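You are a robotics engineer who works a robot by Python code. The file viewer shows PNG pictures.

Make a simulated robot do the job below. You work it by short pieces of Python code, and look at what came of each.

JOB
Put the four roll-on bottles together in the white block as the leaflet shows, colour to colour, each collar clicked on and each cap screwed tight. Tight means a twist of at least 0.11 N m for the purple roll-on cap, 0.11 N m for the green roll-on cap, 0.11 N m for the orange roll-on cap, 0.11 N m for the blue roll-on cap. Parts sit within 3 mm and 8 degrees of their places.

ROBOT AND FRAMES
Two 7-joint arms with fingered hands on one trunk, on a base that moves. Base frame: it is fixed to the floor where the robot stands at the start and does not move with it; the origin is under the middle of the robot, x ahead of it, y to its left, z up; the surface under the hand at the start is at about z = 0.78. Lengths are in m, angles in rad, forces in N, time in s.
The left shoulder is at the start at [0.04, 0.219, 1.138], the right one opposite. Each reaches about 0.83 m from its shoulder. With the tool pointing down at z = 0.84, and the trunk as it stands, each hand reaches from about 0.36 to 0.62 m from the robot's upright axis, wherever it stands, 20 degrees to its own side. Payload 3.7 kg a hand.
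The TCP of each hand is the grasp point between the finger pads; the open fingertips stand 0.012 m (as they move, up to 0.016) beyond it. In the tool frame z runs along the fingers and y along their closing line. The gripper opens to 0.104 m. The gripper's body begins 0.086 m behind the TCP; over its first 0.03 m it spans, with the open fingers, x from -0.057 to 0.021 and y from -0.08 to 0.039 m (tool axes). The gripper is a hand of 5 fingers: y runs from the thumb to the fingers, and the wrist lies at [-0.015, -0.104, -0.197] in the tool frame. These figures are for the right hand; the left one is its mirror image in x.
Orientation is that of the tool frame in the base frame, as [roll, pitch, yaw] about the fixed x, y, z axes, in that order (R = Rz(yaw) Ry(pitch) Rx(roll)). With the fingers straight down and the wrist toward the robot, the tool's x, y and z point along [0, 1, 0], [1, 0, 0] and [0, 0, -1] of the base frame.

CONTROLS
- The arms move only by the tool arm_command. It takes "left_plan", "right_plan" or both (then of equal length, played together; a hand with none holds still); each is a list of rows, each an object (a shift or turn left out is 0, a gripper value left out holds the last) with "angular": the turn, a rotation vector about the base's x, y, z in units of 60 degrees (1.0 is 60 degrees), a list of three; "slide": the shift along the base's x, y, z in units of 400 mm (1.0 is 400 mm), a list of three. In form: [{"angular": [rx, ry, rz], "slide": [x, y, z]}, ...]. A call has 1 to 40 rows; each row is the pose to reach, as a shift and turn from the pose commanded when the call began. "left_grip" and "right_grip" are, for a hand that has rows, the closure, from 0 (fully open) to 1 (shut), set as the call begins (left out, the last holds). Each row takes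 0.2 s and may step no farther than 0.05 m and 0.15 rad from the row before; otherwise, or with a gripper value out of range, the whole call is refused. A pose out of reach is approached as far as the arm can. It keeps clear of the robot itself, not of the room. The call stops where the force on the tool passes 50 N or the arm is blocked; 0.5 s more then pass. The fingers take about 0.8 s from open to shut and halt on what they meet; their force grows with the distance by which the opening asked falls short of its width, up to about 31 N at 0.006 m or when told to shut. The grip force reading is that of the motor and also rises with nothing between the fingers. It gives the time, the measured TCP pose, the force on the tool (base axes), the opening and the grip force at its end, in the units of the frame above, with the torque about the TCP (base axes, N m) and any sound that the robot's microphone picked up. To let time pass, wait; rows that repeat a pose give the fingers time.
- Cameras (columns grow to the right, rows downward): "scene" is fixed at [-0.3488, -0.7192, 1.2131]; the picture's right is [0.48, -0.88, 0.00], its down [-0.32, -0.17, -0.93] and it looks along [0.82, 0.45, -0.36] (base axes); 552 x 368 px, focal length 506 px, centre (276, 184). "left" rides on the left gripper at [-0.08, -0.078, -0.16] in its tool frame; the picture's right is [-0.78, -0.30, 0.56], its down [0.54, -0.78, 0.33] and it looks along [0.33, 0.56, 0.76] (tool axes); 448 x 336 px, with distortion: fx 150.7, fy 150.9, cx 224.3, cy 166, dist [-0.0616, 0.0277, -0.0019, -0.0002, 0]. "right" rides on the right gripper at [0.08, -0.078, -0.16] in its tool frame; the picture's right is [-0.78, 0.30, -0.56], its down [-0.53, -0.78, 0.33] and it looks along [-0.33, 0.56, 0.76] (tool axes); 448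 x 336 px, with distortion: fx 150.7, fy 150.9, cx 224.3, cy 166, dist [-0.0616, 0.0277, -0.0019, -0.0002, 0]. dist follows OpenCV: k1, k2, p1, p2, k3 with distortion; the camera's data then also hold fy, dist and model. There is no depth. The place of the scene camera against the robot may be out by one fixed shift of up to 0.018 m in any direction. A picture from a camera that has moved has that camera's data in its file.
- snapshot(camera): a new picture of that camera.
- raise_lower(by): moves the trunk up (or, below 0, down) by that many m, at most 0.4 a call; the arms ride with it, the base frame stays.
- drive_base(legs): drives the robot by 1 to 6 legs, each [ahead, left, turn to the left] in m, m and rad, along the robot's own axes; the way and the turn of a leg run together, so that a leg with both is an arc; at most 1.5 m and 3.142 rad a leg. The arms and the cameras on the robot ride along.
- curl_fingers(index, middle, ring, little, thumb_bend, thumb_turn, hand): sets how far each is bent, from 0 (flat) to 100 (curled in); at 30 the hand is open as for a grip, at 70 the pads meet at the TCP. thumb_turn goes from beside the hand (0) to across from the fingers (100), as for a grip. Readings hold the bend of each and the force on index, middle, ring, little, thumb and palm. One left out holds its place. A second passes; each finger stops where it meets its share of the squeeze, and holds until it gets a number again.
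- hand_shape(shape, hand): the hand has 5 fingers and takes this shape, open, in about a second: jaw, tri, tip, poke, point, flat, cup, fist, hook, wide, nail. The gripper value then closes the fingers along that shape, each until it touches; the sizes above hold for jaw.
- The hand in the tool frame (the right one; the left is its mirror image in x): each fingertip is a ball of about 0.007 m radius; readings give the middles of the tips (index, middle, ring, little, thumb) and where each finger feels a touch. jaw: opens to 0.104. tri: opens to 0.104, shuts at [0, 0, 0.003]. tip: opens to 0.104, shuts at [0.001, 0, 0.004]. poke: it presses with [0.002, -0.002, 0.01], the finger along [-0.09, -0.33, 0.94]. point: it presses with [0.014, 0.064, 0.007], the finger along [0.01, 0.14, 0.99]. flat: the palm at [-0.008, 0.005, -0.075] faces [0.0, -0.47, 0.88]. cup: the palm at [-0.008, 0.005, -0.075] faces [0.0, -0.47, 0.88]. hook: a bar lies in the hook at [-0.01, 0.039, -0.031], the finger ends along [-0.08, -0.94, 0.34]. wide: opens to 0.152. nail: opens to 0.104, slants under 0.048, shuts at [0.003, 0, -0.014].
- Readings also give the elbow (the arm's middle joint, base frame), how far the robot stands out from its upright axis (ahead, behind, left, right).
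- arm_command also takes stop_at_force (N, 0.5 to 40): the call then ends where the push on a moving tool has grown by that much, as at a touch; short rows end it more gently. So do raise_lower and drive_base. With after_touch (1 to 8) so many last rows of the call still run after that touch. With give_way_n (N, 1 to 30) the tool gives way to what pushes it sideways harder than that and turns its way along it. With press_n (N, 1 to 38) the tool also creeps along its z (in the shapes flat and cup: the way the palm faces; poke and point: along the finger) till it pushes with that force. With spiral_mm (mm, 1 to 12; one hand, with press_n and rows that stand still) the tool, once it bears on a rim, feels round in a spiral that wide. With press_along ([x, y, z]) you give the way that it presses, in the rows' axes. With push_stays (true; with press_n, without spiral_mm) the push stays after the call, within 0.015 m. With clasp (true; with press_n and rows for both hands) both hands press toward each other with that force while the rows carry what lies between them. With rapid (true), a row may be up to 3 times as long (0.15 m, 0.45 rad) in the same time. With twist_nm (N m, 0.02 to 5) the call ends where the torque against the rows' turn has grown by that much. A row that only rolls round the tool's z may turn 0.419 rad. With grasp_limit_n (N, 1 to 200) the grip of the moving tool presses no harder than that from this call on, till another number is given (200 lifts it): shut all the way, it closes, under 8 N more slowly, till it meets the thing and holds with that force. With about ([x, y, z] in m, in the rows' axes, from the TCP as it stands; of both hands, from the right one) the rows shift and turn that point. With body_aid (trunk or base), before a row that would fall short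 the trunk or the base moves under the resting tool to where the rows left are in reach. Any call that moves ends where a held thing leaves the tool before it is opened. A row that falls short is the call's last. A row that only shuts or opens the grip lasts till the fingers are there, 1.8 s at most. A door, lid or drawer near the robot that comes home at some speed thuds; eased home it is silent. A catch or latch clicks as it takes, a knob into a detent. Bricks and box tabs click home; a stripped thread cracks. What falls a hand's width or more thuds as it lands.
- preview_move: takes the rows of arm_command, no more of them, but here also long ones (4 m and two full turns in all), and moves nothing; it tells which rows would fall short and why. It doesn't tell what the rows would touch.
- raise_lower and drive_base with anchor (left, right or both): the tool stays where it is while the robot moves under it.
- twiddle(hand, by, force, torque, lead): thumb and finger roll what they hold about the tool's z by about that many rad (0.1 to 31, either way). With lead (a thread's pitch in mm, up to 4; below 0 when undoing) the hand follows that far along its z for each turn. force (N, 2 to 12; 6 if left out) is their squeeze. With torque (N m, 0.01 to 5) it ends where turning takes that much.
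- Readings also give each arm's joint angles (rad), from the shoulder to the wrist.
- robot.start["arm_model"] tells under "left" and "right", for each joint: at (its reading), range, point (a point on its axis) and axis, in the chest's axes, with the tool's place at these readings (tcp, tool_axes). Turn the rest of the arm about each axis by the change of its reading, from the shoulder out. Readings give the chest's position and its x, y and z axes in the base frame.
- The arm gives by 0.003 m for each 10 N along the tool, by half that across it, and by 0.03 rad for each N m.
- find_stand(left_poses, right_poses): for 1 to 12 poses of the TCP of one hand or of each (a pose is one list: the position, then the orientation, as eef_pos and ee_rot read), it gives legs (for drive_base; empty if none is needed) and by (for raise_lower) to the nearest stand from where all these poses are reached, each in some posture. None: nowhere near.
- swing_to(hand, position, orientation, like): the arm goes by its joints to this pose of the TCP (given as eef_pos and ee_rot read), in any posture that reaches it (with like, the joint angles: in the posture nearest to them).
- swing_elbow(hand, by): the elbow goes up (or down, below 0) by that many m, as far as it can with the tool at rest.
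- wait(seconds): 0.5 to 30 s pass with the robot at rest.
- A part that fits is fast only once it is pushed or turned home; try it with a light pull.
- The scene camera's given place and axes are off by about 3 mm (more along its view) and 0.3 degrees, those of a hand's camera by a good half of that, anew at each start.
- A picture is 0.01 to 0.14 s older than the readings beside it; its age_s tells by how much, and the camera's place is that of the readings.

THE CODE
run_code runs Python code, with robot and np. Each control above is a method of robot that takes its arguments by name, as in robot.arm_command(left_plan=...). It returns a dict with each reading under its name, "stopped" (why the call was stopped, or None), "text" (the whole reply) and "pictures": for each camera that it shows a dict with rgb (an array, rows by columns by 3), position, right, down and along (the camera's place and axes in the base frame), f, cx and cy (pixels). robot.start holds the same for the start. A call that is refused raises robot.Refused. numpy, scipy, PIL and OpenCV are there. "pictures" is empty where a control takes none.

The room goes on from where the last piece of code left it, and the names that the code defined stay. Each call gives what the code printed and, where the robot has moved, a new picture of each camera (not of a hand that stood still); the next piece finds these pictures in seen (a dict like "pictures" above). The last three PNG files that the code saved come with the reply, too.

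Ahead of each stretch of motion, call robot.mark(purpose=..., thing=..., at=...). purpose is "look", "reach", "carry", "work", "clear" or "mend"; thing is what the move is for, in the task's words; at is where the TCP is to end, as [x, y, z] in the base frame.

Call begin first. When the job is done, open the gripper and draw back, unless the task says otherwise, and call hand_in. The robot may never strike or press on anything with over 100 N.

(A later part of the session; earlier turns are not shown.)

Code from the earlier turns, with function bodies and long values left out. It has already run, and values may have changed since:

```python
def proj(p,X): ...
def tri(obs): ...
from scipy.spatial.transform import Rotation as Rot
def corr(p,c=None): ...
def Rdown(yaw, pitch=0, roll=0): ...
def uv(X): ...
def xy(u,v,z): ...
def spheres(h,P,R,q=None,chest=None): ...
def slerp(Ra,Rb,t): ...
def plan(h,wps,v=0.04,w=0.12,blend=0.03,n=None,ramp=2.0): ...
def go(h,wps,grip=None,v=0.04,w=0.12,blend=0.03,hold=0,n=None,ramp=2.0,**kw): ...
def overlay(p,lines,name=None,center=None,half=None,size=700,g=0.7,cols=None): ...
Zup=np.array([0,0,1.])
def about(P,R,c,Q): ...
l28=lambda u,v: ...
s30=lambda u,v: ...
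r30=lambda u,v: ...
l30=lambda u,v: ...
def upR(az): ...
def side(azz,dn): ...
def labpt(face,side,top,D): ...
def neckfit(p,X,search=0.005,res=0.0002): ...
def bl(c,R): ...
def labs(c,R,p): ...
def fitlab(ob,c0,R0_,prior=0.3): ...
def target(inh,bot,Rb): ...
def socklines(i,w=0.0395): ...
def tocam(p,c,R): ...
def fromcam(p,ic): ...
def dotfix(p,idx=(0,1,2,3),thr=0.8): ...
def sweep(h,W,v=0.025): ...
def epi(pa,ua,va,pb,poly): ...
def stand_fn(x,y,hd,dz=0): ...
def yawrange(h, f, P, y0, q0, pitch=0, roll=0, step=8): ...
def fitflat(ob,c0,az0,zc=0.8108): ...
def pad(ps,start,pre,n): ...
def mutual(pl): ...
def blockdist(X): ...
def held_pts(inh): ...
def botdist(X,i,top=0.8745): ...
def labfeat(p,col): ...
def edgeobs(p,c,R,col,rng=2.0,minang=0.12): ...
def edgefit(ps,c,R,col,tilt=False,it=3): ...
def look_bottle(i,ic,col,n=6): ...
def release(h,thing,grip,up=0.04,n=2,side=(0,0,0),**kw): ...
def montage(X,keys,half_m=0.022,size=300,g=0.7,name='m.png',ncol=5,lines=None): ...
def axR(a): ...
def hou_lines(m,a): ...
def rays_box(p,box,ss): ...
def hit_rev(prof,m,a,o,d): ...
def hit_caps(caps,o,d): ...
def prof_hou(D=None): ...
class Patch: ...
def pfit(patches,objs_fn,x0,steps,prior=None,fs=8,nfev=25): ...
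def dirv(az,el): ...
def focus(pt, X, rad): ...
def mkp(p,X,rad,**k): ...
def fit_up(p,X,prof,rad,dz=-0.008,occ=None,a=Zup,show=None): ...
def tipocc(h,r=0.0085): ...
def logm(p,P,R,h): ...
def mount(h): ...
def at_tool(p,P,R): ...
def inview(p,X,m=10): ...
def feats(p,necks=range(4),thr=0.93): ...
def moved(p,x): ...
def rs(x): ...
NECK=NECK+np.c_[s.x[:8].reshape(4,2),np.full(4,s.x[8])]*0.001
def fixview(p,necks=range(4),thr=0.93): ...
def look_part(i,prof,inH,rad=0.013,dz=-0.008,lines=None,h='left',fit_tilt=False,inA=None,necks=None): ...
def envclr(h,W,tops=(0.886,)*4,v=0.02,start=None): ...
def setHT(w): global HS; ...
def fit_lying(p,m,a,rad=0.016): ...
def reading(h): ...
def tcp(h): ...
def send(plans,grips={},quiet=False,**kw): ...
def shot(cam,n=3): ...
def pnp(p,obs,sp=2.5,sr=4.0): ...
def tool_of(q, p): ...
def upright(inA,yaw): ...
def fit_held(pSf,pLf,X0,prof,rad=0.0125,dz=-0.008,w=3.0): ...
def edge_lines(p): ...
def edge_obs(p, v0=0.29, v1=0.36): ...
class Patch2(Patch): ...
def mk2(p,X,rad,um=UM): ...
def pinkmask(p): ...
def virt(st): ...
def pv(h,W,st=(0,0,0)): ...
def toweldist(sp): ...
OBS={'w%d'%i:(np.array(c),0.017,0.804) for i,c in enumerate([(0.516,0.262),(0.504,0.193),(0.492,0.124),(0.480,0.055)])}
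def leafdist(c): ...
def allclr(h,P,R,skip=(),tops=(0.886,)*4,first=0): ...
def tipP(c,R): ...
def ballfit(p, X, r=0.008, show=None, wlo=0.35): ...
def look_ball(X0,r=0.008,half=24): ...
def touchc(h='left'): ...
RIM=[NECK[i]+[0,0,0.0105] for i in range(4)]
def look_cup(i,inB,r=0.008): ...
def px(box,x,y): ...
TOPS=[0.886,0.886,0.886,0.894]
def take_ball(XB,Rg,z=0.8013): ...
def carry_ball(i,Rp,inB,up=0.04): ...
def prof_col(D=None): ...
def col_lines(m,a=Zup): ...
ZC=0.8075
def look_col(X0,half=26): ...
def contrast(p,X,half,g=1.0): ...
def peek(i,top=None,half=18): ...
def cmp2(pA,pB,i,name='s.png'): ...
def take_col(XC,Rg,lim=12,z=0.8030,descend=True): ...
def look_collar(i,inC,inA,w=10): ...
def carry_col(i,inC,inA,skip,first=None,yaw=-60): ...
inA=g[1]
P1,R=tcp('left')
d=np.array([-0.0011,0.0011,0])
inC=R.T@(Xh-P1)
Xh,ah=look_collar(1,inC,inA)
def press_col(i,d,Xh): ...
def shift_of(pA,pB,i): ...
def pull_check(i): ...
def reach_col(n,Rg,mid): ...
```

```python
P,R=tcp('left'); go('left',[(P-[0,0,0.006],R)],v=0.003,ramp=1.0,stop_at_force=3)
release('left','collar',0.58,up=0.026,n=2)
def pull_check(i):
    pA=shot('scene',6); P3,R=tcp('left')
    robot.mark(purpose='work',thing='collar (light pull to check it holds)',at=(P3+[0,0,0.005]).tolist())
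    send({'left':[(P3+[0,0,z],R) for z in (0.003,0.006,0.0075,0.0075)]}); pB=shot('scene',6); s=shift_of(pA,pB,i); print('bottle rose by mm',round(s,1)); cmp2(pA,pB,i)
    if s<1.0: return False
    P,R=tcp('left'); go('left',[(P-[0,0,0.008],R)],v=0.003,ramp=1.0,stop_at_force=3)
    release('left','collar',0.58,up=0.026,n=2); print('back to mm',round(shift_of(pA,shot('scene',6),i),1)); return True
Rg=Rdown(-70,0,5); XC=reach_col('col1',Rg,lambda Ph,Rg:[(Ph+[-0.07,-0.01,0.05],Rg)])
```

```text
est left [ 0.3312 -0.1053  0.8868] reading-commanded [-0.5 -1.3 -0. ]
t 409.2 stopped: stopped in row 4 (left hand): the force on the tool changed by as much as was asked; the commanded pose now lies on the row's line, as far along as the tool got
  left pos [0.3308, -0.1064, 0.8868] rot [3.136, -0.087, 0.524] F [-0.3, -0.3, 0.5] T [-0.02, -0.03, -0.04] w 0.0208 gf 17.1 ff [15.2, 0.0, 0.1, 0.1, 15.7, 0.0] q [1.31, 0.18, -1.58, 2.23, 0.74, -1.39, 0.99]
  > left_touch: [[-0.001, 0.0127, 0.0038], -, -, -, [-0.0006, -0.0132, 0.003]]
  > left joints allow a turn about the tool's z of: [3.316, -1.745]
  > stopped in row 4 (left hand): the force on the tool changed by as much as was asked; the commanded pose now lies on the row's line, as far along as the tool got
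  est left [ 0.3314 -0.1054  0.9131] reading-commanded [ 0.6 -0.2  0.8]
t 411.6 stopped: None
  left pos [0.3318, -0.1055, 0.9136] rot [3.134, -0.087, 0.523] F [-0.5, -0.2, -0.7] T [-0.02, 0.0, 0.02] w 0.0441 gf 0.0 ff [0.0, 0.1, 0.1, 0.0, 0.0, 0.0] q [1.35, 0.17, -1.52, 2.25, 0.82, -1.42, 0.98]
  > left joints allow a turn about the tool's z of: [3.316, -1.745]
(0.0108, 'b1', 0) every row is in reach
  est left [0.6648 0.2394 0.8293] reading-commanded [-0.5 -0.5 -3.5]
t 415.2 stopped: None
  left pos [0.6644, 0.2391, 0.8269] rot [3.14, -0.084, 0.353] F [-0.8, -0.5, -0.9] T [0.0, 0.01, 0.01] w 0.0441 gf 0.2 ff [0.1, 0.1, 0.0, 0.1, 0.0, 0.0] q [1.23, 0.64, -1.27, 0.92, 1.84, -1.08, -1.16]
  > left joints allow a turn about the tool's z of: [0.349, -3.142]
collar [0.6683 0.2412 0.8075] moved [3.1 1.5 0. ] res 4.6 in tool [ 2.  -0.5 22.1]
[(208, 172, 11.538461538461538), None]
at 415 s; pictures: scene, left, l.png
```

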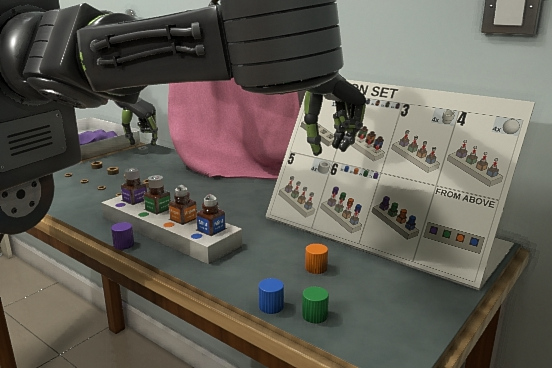

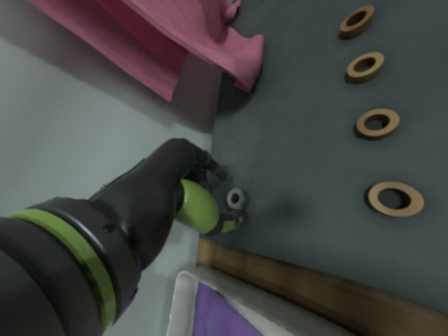

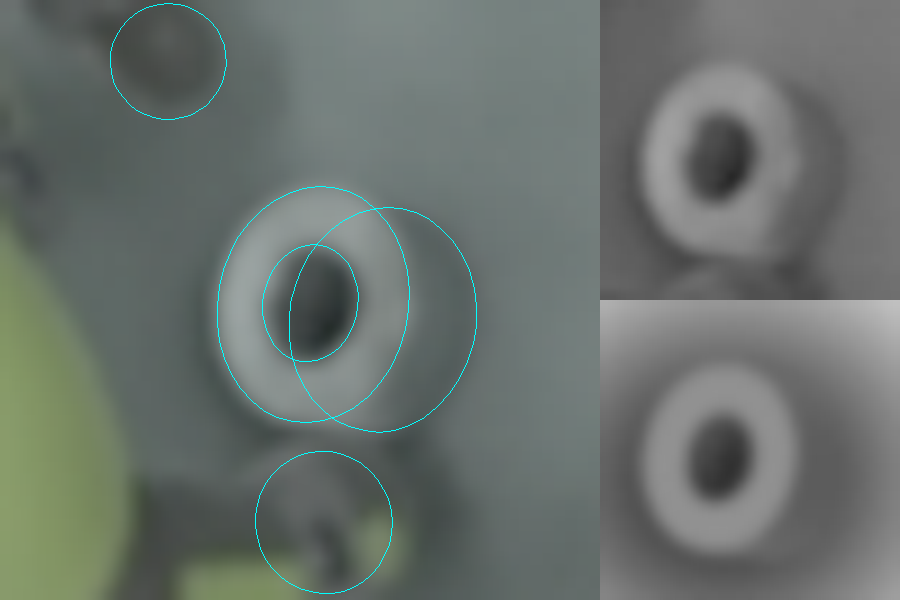

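```python
g=take_col(np.array([0.6672,0.2406,ZC]),Rg,z=0.8036)
```

```text
est left [0.6674 0.2401 0.8072] reading-commanded [0.3 0.3 0.1]
t 416.5 stopped: None
  left pos [0.6676, 0.2403, 0.8073] rot [3.139, -0.083, 0.351] F [0.2, -0.4, -0.3] T [-0.01, -0.01, -0.06] w 0.0441 gf 0.0 ff [0.1, 0.0, 0.1, 0.1, 0.0, 0.0] q [1.22, 0.61, -1.31, 0.86, 1.89, -1.05, -1.21]
  > left joints allow a turn about the tool's z of: [0.349, -3.142]
collar [0.6636 0.2407 0.8075] moved [-3.6  0.1  0. ] res 2.6 in tool [-3.3 -1.9 -0.6]
[(203, 168, 11.538461538461538), None]
pinch point in tool [-3.7 -1.9  3.9]
  est left [0.6636 0.2401 0.8072] reading-commanded [-0.5 -0.1 -0. ]
t 417.1 stopped: None
  left pos [0.6632, 0.24, 0.8072] rot [3.14, -0.084, 0.35] F [0.8, 0.2, -0.4] T [-0.01, -0.02, 0.01] w 0.0441 gf 0.0 ff [0.0, 0.0, 0.1, 0.0, 0.1, 0.0] q [1.22, 0.63, -1.31, 0.89, 1.88, -1.04, -1.2]
  > left joints allow a turn about the tool's z of: [0.349, -3.142]
collar [0.6645 0.2415 0.8075] moved [0.9 0.8 0. ] res 3.1 in tool [ 1.3 -1.  -0.2]
[(200, 169, 11.538461538461538), None]
pinch point in tool [ 0.9 -1.   4.3]
  est left [0.6636 0.2401 0.8072] reading-commanded [-0.1 -0.5 -0.1]
t 419.4 stopped: None
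  left pos [0.6635, 0.2396, 0.8071] rot [3.14, -0.084, 0.35] F [0.11, 0.23, 0.07] T [0.0, 0.04, -0.01] w 0.0231 gf 11.4 ff [10.4, 0.0, 0.0, 0.0, 10.6, 0.0] q [1.22, 0.62, -1.31, 0.89, 1.88, -1.04, -1.2]
  > left_touch: [[-0.0017, 0.0114, 0.0029], -, -, -, [-0.0002, -0.0157, 0.0023]]
  > left joints allow a turn about the tool's z of: [0.349, -3.142]
collar [0.6646 0.241  0.8075] moved [ 0.1 -0.5  0. ] res 5.1 in tool [ 1.3 -0.5 -0.2]
[(200, 169, 11.538461538461538), None]
[[-0.0008, 0.0161, 0.0035], [0.008, -0.0024, -0.0567], [0.0248, -0.0065, -0.0639], [0.0361, -0.0067, -0.0685], [0.0002, -0.0206, 0.0028]]
at 419 s; pictures: scene, left, l.png
```

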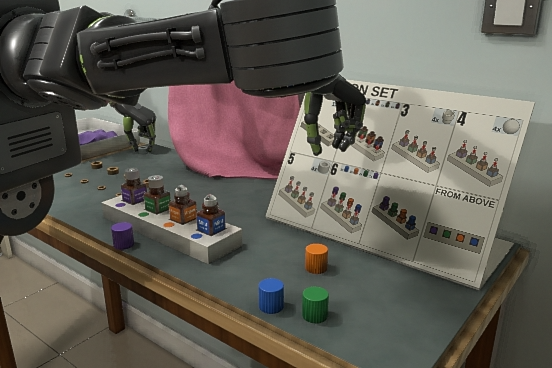

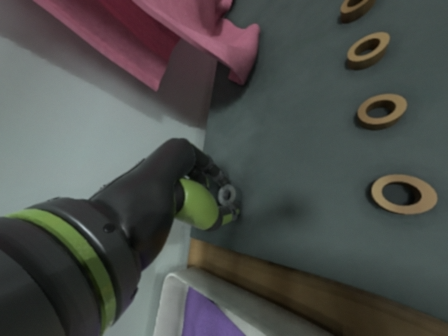

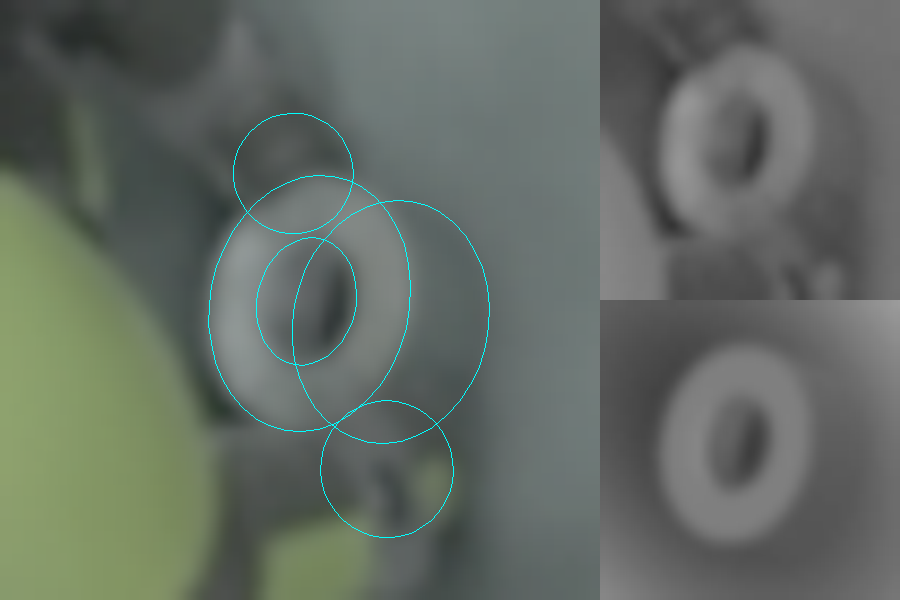

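```python
inC=np.array([0.0002,-0.0014,-0.0020]); inA=g[1]; P,R=tcp('left')
Xh,ah=carry_col(2,inC,inA,'col1',first=[(P+[-0.015,0.0,0.04],R),(xy(0.50,0.25,0.90),R)])
```

```text
(0.018, 'b1', 3) every row is in reach
collar bottom over last rows [[59.0, 55.0, 24.0], [40.0, 31.0, 24.0], [15.0, 11.0, 21.0], [0.0, -1.0, 11.0], [0.0, -1.0, 4.0]]
  est left [ 0.3193 -0.1775  0.9015] reading-commanded [-0.8 -0.3 -0.7]
t 424.5 stopped: None
  left pos [0.3187, -0.1777, 0.901] rot [-3.138, -0.089, 0.518] F [0.1, 0.5, 0.2] T [0.01, -0.03, -0.01] w 0.0234 gf 12.0 ff [11.0, 0.0, 0.0, 0.0, 11.3, 0.0] q [1.36, -0.07, -1.57, 2.04, 0.79, -1.42, 1.03]
  > left_touch: [[-0.001, 0.0132, 0.0026], -, -, -, [-0.0011, -0.0152, 0.0021]]
  > left joints allow a turn about the tool's z of: [2.094, -0.873]
fixview scene [('d', 0), ('d', 1), ('d', 3)] [-0.   0.1 -0.  -0.1  0.2  0.2] [-0.   0.   0.1 -0.  -0.  -0. ]
fixview left [('d', 0), ('d', 1)] [ 1.1  0.   0.7  0.4 -1.2 -0.4] [-0.1  0.1  0.  -0.1]
collar top - rim: by arm [ 0.2 -0.7 18.8] by hand camera [ 1.4 -0.6 19.7] tilt [-0.  -0.1]
fit [ 2.4 -1.2 19.2] tilt [ 1.3 -2.6] bottom [ 2.  -0.5  3.7]
[(162, 168, 19.444444444444443), (212, 175, 15.909090909090908)]
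[(162, 168, 19.444444444444443), (212, 175, 15.909090909090908)]
at 425 s; pictures: scene, left, s.png, l.png
```

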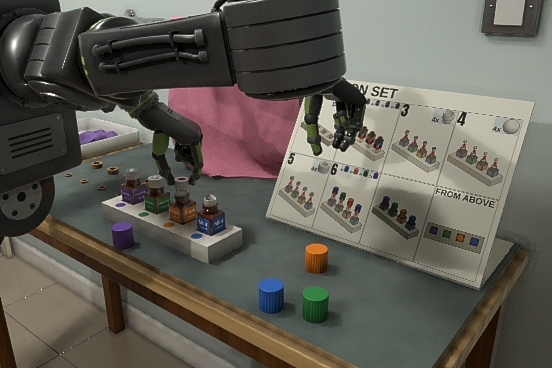

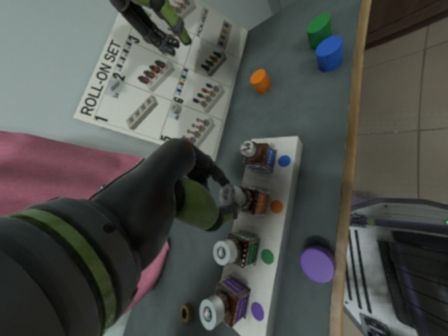

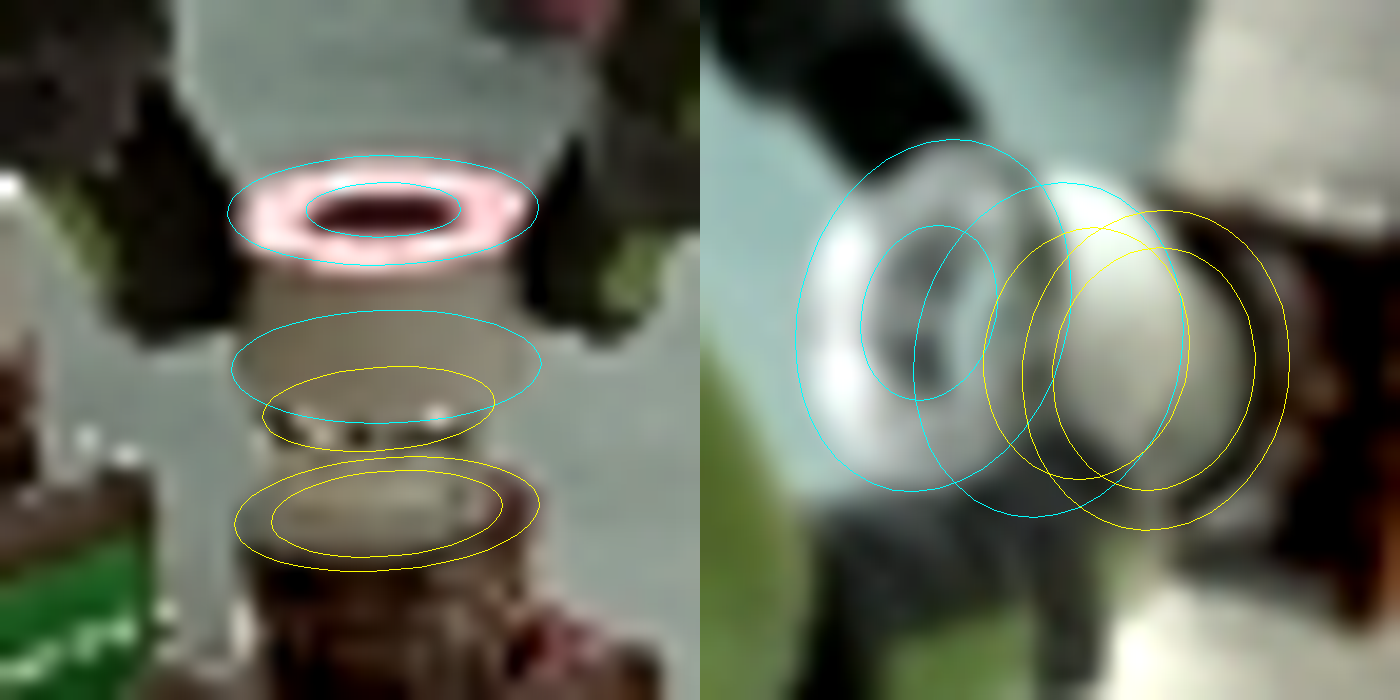

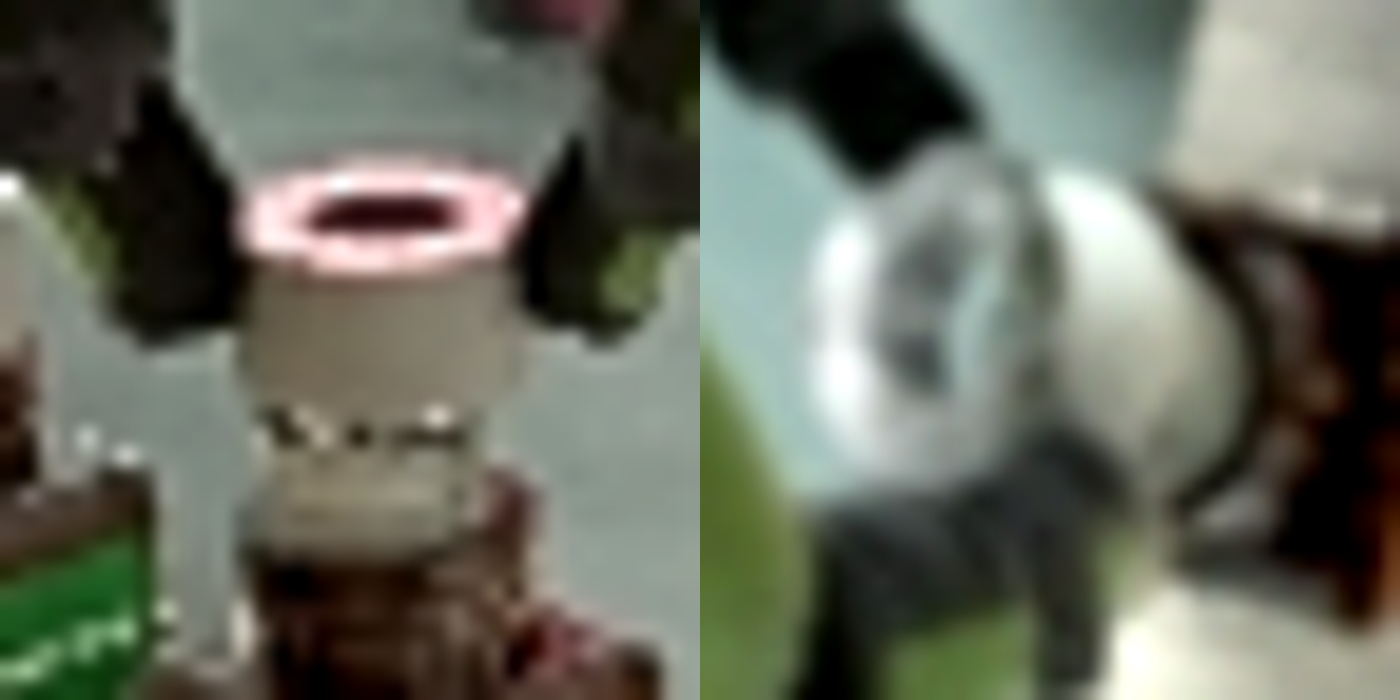

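```python
P1,R=tcp('left'); a=np.array([np.radians(1.3),np.radians(-3.2),1]); a/=np.linalg.norm(a); cb=Xh-ah*0.0155
inC=R.T@(Xh-P1); inA=R.T@a
Q=Rot.from_rotvec(np.cross(a,Zup)).as_matrix(); P2,R2=about(P1,R,cb,Q); d=np.array([-0.0018,0.0009,-0.0028])
robot.mark(purpose='work',thing='collar (press on till it clicks)',at=(P2+d-[0,0,0.012]).tolist())
r=send({'left':[((P1+P2+d)/2,slerp(R,R2,0.5)),(P2+d,R2)]})
Xh,ah=look_collar(2,inC,inA)
```

```text
est left [ 0.3172 -0.1762  0.8988] reading-commanded [ 0.2 -1.4  0.5]
t 425.4 stopped: None
  left pos [0.3174, -0.1773, 0.8992] rot [3.081, -0.082, 0.527] F [0.3, 0.0, 0.5] T [-0.02, -0.04, -0.03] w 0.0234 gf 11.9 ff [11.0, 0.0, 0.0, 0.1, 11.2, 0.0] q [1.34, -0.04, -1.59, 2.08, 0.7, -1.39, 1.07]
  > left_touch: [[-0.0019, 0.0128, 0.0033], -, -, -, [0.0001, -0.0155, 0.0028]]
  > left joints allow a turn about the tool's z of: [2.269, -1.047]
fixview scene [('d', 0), ('d', 2), ('d', 3)] [-0.   0.  -0.  -0.1  0.1  0.3] [-0.   0.   0.1 -0.1 -0.   0. ]
fixview left [('d', 0), ('d', 3)] [ 1.2 -0.4  1.   0.1 -1.4 -1.1] [-0.2 -0.   0.1 -0.1]
collar top - rim: by arm [ 0.3  0.2 16.5] by hand camera [ 1.7 -0.3 17.7] tilt [-0. -0.]
fit [ 3.   1.1 16.5] tilt [-4.7 -0.9] bottom [4.2 1.3 1.1]
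[(162, 168, 19.444444444444443), (210, 174, 15.909090909090908)]
[(162, 168, 19.444444444444443), (210, 174, 15.909090909090908)]
at 425 s; pictures: scene, left, s.png, l.png
```

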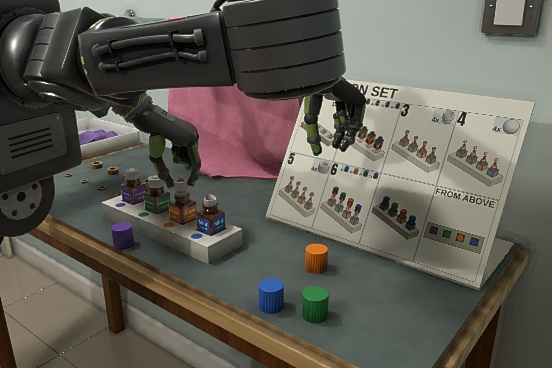

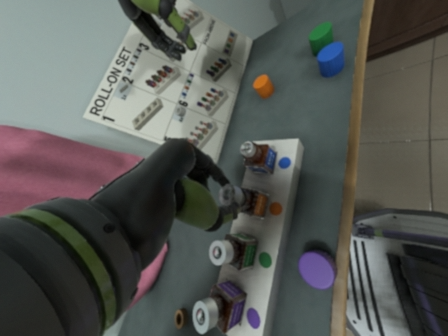

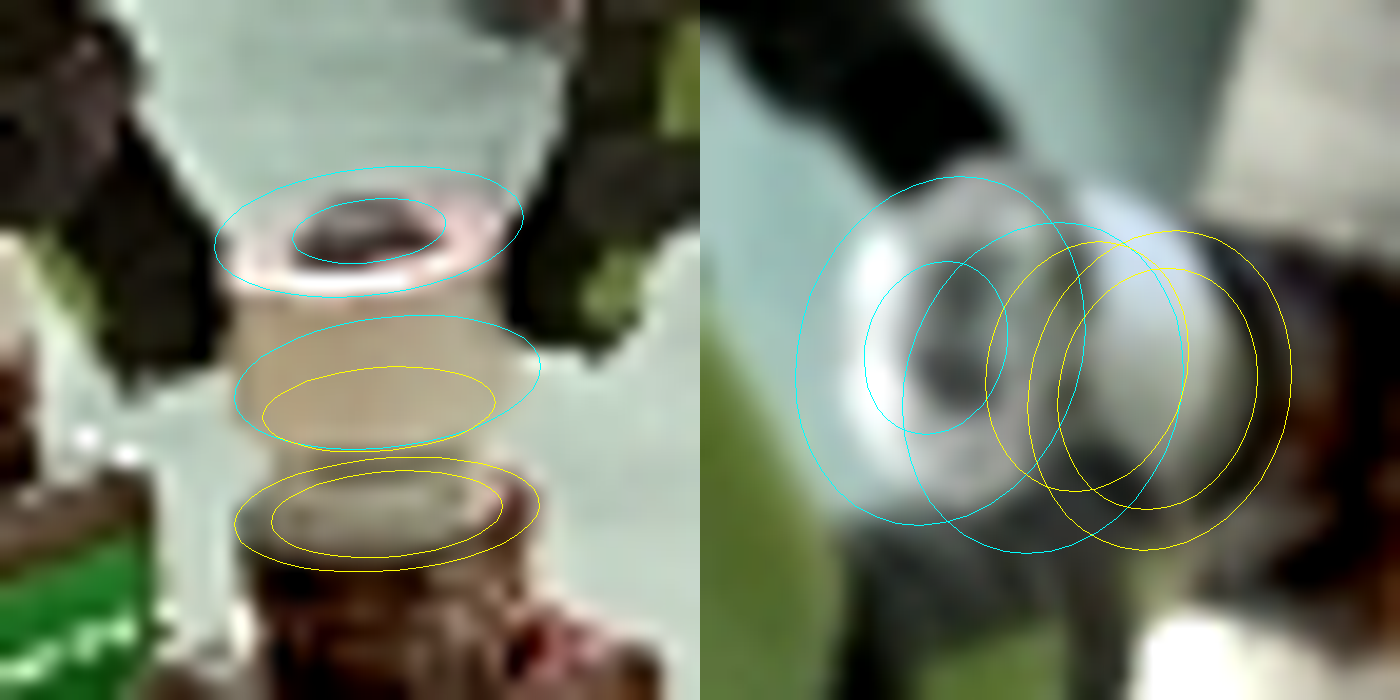

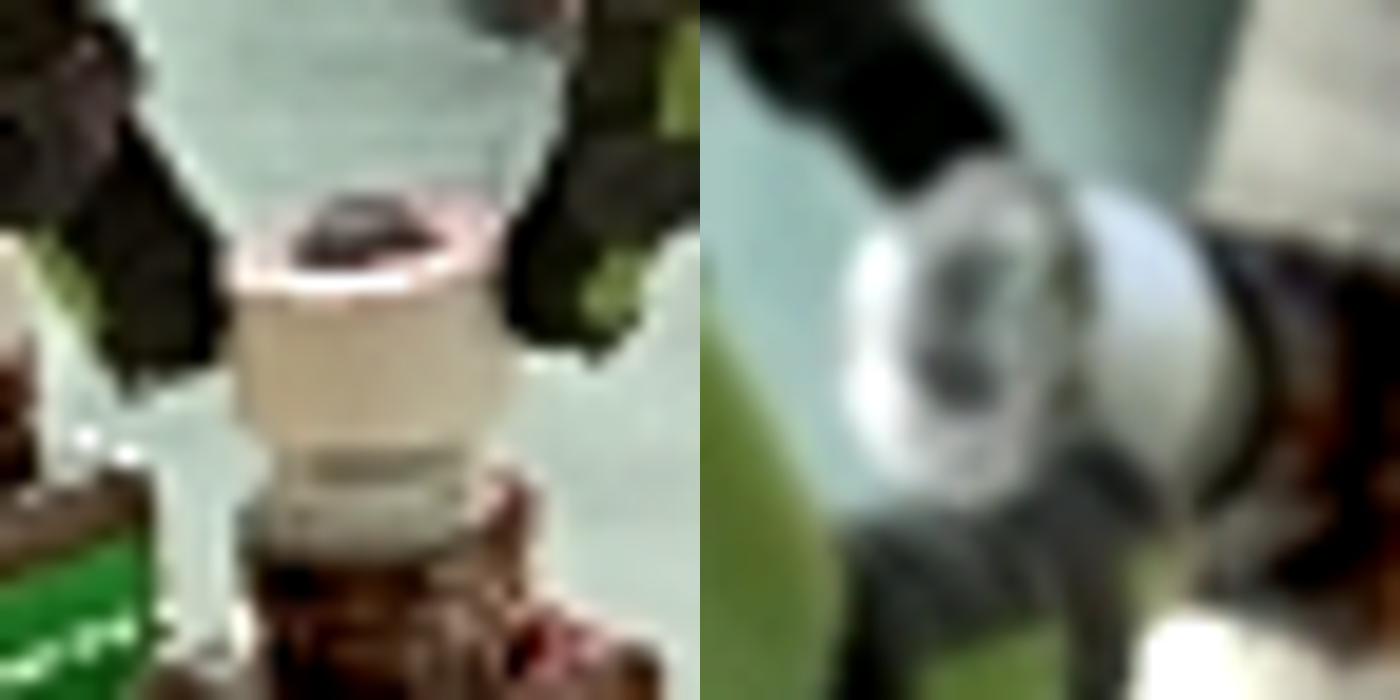

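```python
pSf,pLf=look_collar.v; bS,bL=(162,168,19.444444444444443),(210,174,15.909090909090908)
Xb,e1=tri([(pSf,*px(bS,370,236)),(pLf,*px(bL,275,328))]); print(((Xb-RIM[2])*1000).round(1),e1)
d=(RIM[2]+[0.0,0.0,0]-Xb)*0.6; d[2]=-0.0005; print(d*1000)
if np.linalg.norm(d[:2])<0.002: r=press_col(2,d,Xb)
```

```text
[-0.2 -0.8 16.8] [0.0008098036901914576, 0.000809803690191446]
[ 0.14009569  0.49541425 -0.5       ]
  est left [ 0.3174 -0.1757  0.8983] reading-commanded [1.  0.1 0.2]
t 425.8 stopped: None
  left pos [0.3184, -0.1756, 0.8985] rot [3.081, -0.082, 0.527] F [0.3, 0.0, -0.3] T [0.01, 0.04, 0.02] w 0.0235 gf 11.8 ff [11.1, 0.0, 0.1, 0.1, 11.4, 0.0] q [1.34, -0.04, -1.6, 2.08, 0.7, -1.39, 1.07]
  > left_touch: [[-0.0002, 0.0124, 0.0025], -, -, -, [-0.0015, -0.0148, 0.0028]]
  > left joints allow a turn about the tool's z of: [2.269, -1.047]
t 428.3 stopped: stopped in row 4 (left hand): it sank and bears again, or is held from two sides; the commanded pose is now the measured one
  left pos [0.317, -0.177, 0.8868] rot [3.089, -0.08, 0.509] F [-0.25, 0.09, 5.58] T [0.04, -0.03, -0.04] w 0.0218 gf 17.3 ff [16.3, 0.0, 0.0, 0.0, 16.6, 0.1] q [1.31, -0.04, -1.62, 2.07, 0.68, -1.37, 1.05]
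  > left_touch: [[0.0003, 0.0116, 0.0024], -, -, -, [-0.0009, -0.0143, 0.0035]]
  > left joints allow a turn about the tool's z of: [2.269, -1.047]
  > the left tool went since the first touch: [-0.0009, -0.0011, -0.0021]
  > heard: snap
  > stopped in row 4 (left hand): it sank and bears again, or is held from two sides; the commanded pose is now the measured one
travel [ -0.4   0.3 -12.4] heard snap
fixview scene [('d', 0), ('d', 1), ('d', 2), ('d', 3)] [-0.   0.1 -0.  -0.1  0.1  0.2] [-0.1  0.1  0.1 -0.   0.  -0.  -0.1  0. ]
fixview left [('d', 3)] [ 0.5  0.4  0.   0.3 -0.4  0.3] [-0.  0.]
[(163, 170, 16.666666666666668), (163, 170, 16.666666666666668), (205, 173, 13.636363636363637)]
at 428 s; pictures: scene, left, s.png
```

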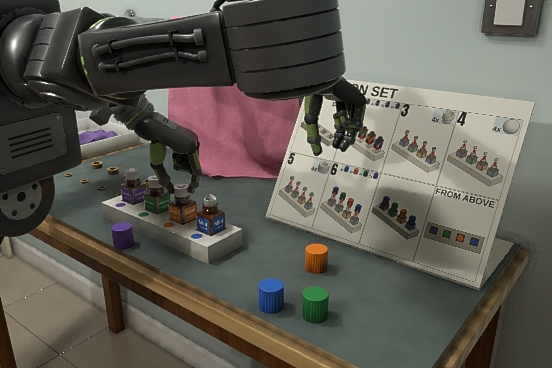

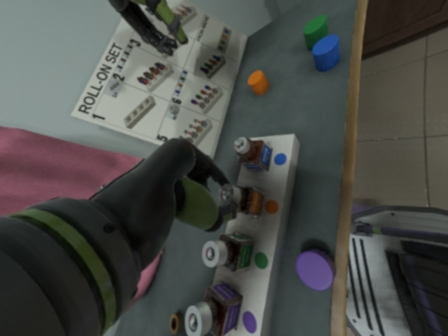

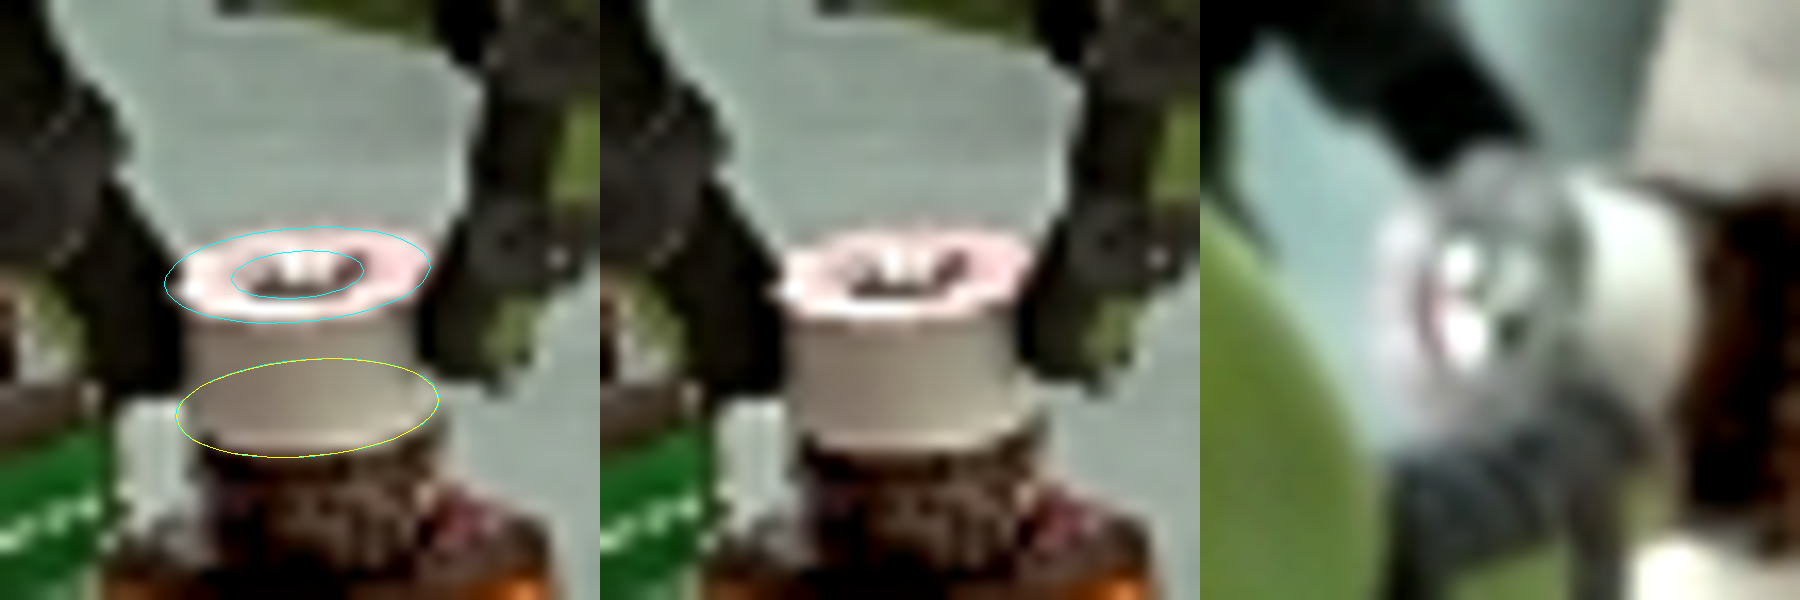

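```python
OBS.pop('col1',None)
ok=pull_check(2)
setHT(0.043); c=np.array([*OBS['col4'][0],0.8028]); out=[]
def trayclr(P,R): return min(np.hypot(max(0,0.45-uv(s[0])[1]),max(0,s[0][2]-0.86))-s[1] for s in spheres('left',P,R))
for yaw in (-10,-30,-45,-60,-75,-90,-110):
    for ro in (-15,-8,0,5):
        R=Rdown(yaw,0,ro); t=pv('left',[(tipP(c,R)+[0,0,0.06],R),(tipP(c,R),R)])
        if 'every' in t: print(yaw,ro,allclr('left',tipP(c,R),R,skip=('col4',),tops=TOPS),round(trayclr(tipP(c,R),R),3),pv('left',[(RIM[3]+[0,0,0.03],Rdown(-60,0,ro)),(RIM[3],Rdown(-60,0,ro))])[:50])
pS=shot('scene',8); overlay(pS,col_lines(np.array([*OBS['col4'][0],ZC]))+[np.array([xy(u,0.45,z) for u in (0.3,0.5,0.72)]) for z in (0.78,0.82,0.86)],'l.png',center=xy(0.5,0.45,0.8),half=60,size=900)
```

```text
est left [ 0.3173 -0.177   0.8936] reading-commanded [ 1.3  0.2 -3.3]
t 429.5 stopped: None
  left pos [0.3183, -0.1768, 0.891] rot [3.093, -0.079, 0.51] F [-0.4, -0.5, -1.6] T [0.02, 0.02, -0.01] w 0.0217 gf 17.0 ff [15.5, 0.0, 0.0, 0.0, 15.9, 0.1] q [1.32, -0.04, -1.6, 2.07, 0.7, -1.37, 1.04]
  > left_touch: [[0.0002, 0.0117, 0.0032], -, -, -, [-0.0002, -0.0133, 0.0028]]
  > left joints allow a turn about the tool's z of: [2.269, -1.047]
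bottle rose by mm 4.7
[(155, 174, 10.0), (155, 174, 10.0), (155, 174, 10.0)]
  est left [ 0.3171 -0.1768  0.8863] reading-commanded [-0.6  0.6 -0. ]
t 431.3 stopped: stopped in row 4 (left hand): the force on the tool changed by as much as was asked; the commanded pose now lies on the row's line, as far along as the tool got
  left pos [0.3167, -0.1764, 0.8863] rot [3.092, -0.083, 0.51] F [-0.1, 0.6, 0.5] T [-0.01, -0.02, -0.04] w 0.0217 gf 16.9 ff [15.5, 0.0, 0.0, 0.0, 16.0, 0.0] q [1.31, -0.04, -1.61, 2.07, 0.69, -1.37, 1.05]
  > left_touch: [[-0.0008, 0.0122, 0.0024], -, -, -, [-0.0004, -0.0144, 0.0018]]
  > left joints allow a turn about the tool's z of: [2.269, -1.047]
  > stopped in row 4 (left hand): the force on the tool changed by as much as was asked; the commanded pose now lies on the row's line, as far along as the tool got
  est left [ 0.3171 -0.1767  0.9125] reading-commanded [-0.2  0.3  0.5]
t 433.7 stopped: None
  left pos [0.3169, -0.1765, 0.9128] rot [3.092, -0.083, 0.511] F [0.4, -0.4, -0.4] T [-0.03, 0.0, 0.0] w 0.0445 gf 0.0 ff [0.0, 0.1, 0.1, 0.1, 0.0, 0.0] q [1.35, -0.05, -1.55, 2.08, 0.75, -1.41, 1.04]
  > left joints allow a turn about the tool's z of: [2.269, -1.047]
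back to mm 0.2
-30 -15 (0.0277, 'sw0', 0) -0.004 every row is in reach
-45 -15 (0.0233, 'sw0', 0) 0.003 every row is in reach
-45 -8 (0.0227, 'sw0', 1) 0.009 every row is in reach
-45 0 (0.0218, 'sw0', 1) 0.015 every row is in reach
-60 -15 (0.0197, 'sw0', 1) -0.0 every row is in reach
-60 -8 (0.0199, 'sw0', 1) 0.003 every row is in reach
-60 0 (0.02, 'sw0', 1) 0.007 every row is in reach
-60 5 (0.02, 'sw0', 1) 0.009 every row is in reach
-75 -15 (0.0198, 'sw0', 1) -0.003 every row is in reach
-75 -8 (0.0208, 'sw0', 1) -0.001 every row is in reach
-75 0 (0.0219, 'sw0', 1) 0.002 every row is in reach
-75 5 (0.0225, 'sw0', 1) 0.003 every row is in reach
-90 -15 (0.0235, 'sw0', 1) -0.003 every row is in reach
-90 -8 (0.0252, 'sw0', 1) -0.003 every row is in reach
-90 0 (0.0271, 'sw0', 1) -0.002 every row is in reach
-90 5 (0.0278, 'sw0', 0) -0.001 every row is in reach
-110 -15 (0.0241, 'sw0', 7) 0.001 every row is in reach
-110 -8 (0.0302, 'sw0', 7) -0.0 every row is in reach
-110 0 (0.0364, 'sw0', 0) -0.001 every row is in reach
-110 5 (0.0364, 'sw0', 0) -0.002 every row is in reach
at 434 s; pictures: scene, left, s.png, l.png
```

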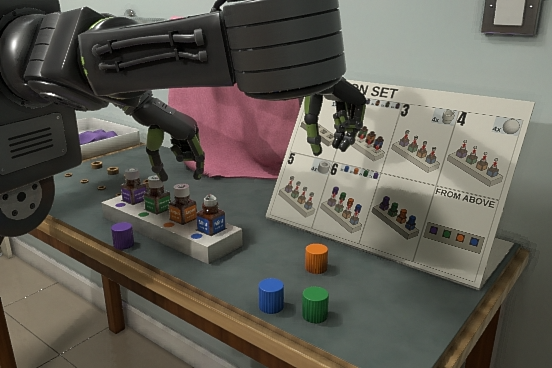

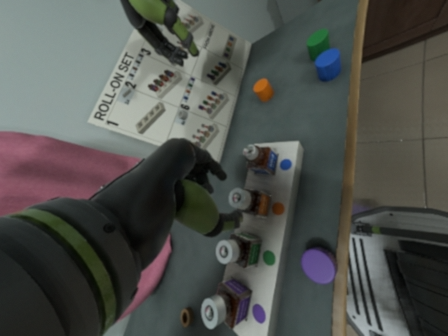

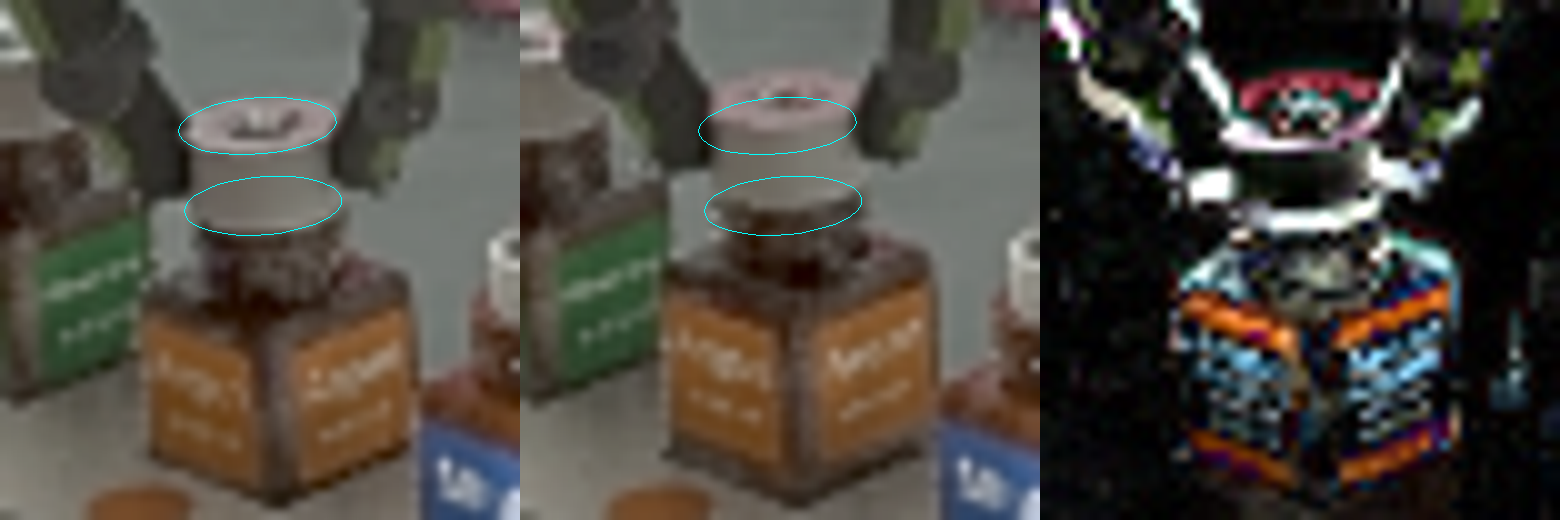

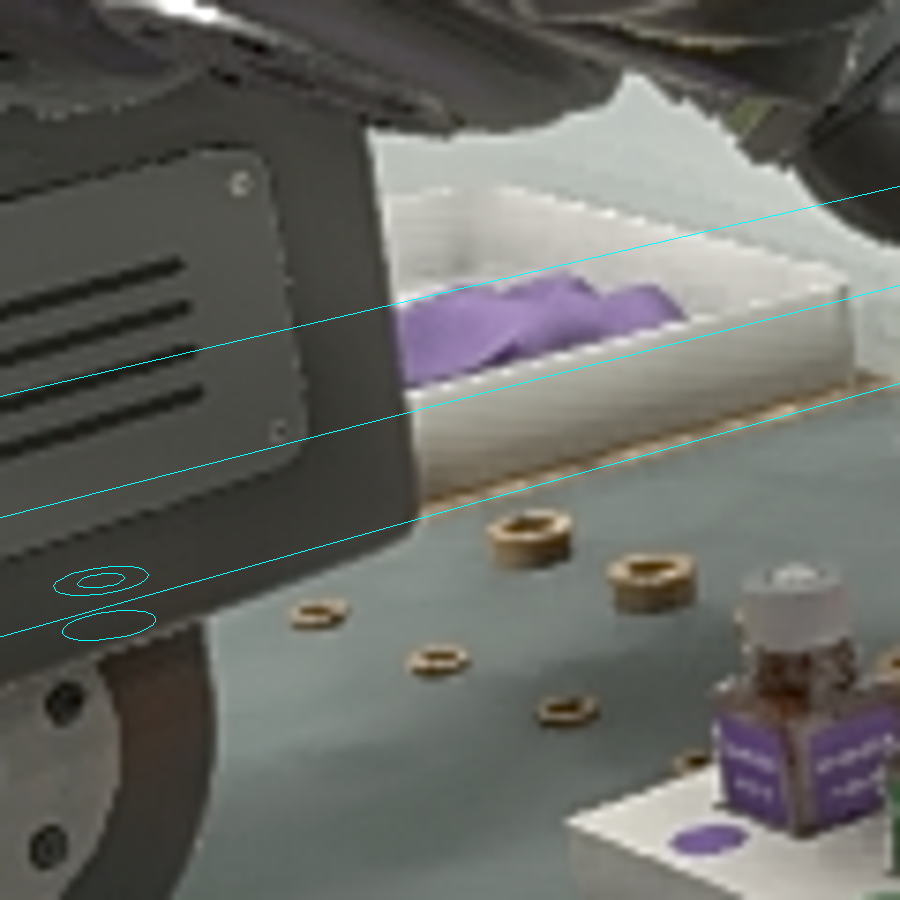

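```python
Rg=Rdown(-62,0,1); XC=reach_col('col4',Rg,lambda Ph,Rg:[(np.array([0.39,0.0,0.93]),Rg),(Ph+[0.0,-0.06,0.045],Rg)])
```

```text
(0.0097, 'b2', 3) every row is in reach
  est left [0.4025 0.3351 0.8302] reading-commanded [-1.3  0.4 -0.8]
t 438.2 stopped: None
  left pos [0.4016, 0.3354, 0.8296] rot [3.141, -0.017, 0.492] F [0.3, -0.9, -0.1] T [0.01, 0.0, 0.01] w 0.0445 gf 0.1 ff [0.0, 0.0, 0.0, 0.0, 0.0, 0.0] q [1.06, 1.56, -1.44, 1.99, 1.93, -0.74, -0.93]
  > left joints allow a turn about the tool's z of: [2.793, -0.349]
collar [0.4022 0.3348 0.8075] moved [-0.8 -0.2  0. ] res 4.3 in tool [-0.8  0.1 22.6]
[(210, 171, 11.538461538461538), None]
at 438 s; pictures: scene, left, l.png
```

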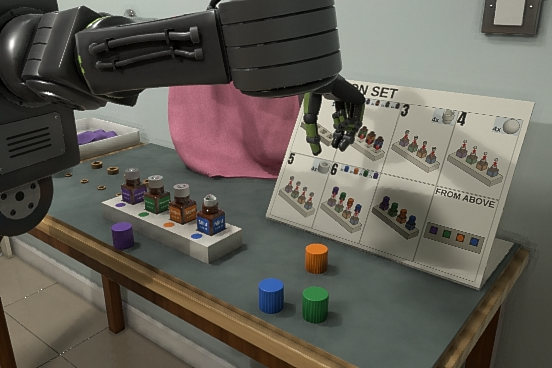

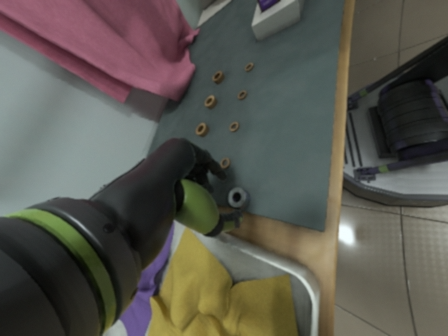

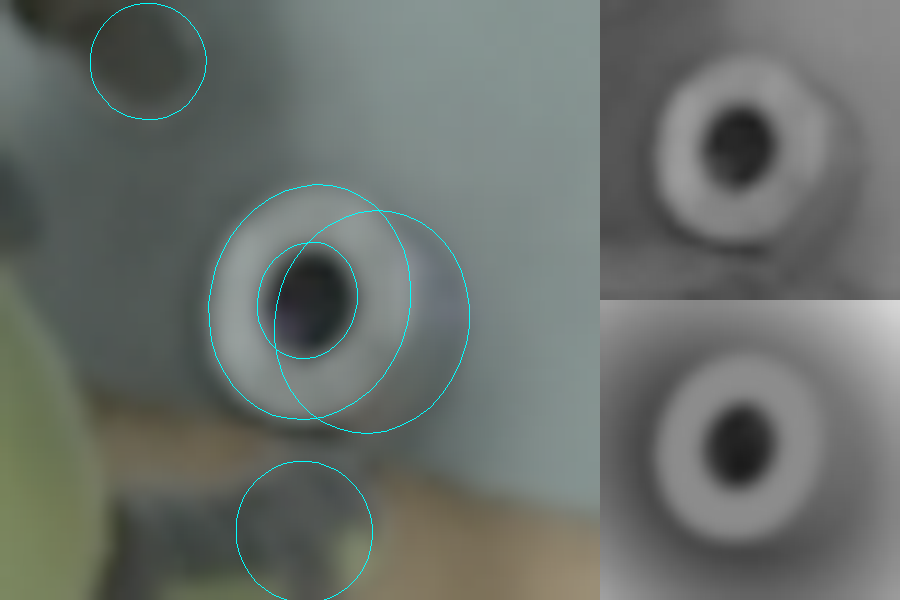

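```python
g=take_col(XC,Rg,z=0.8034)
```

```text
est left [0.4025 0.3348 0.8071] reading-commanded [-0.3  1.7  0.3]
t 439.6 stopped: None
  left pos [0.4023, 0.336, 0.8073] rot [3.139, -0.018, 0.485] F [0.1, 0.5, -0.8] T [0.02, -0.01, 0.04] w 0.0445 gf 0.0 ff [0.1, 0.1, 0.1, 0.0, 0.0, 0.0] q [1.02, 1.53, -1.46, 1.95, 1.94, -0.69, -0.98]
  > left joints allow a turn about the tool's z of: [2.793, -0.349]
collar [0.4005 0.3359 0.8075] moved [-1.8  1.   0. ] res 4.1 in tool [-1.3 -1.9 -0.4]
[(202, 169, 11.538461538461538), None]
pinch point in tool [-1.4 -1.9  4.1]
  est left [0.4025 0.3349 0.8071] reading-commanded [-0.2  1.3  0.3]
t 441.9 stopped: None
  left pos [0.4023, 0.3361, 0.8074] rot [3.139, -0.018, 0.487] F [-0.15, 0.11, -0.11] T [0.03, 0.0, 0.01] w 0.0231 gf 11.7 ff [10.6, 0.0, 0.0, 0.0, 10.6, 0.0] q [1.02, 1.53, -1.46, 1.95, 1.94, -0.69, -0.98]
  > left_touch: [[-0.0013, 0.0121, 0.0031], -, -, -, [-0.0002, -0.0147, 0.0012]]
  > left joints allow a turn about the tool's z of: [2.793, -0.349]
collar [0.4023 0.3352 0.8075] moved [ 1.8 -0.6  0. ] res 5.3 in tool [-0.1 -0.4 -0.4]
[(201, 168, 11.538461538461538), None]
[[-0.0011, 0.0158, 0.0046], [0.0086, -0.0042, -0.0564], [0.0245, -0.0059, -0.0633], [0.0357, -0.0052, -0.0701], [0.0004, -0.0198, 0.0021]]
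at 442 s; pictures: scene, left, l.png
```

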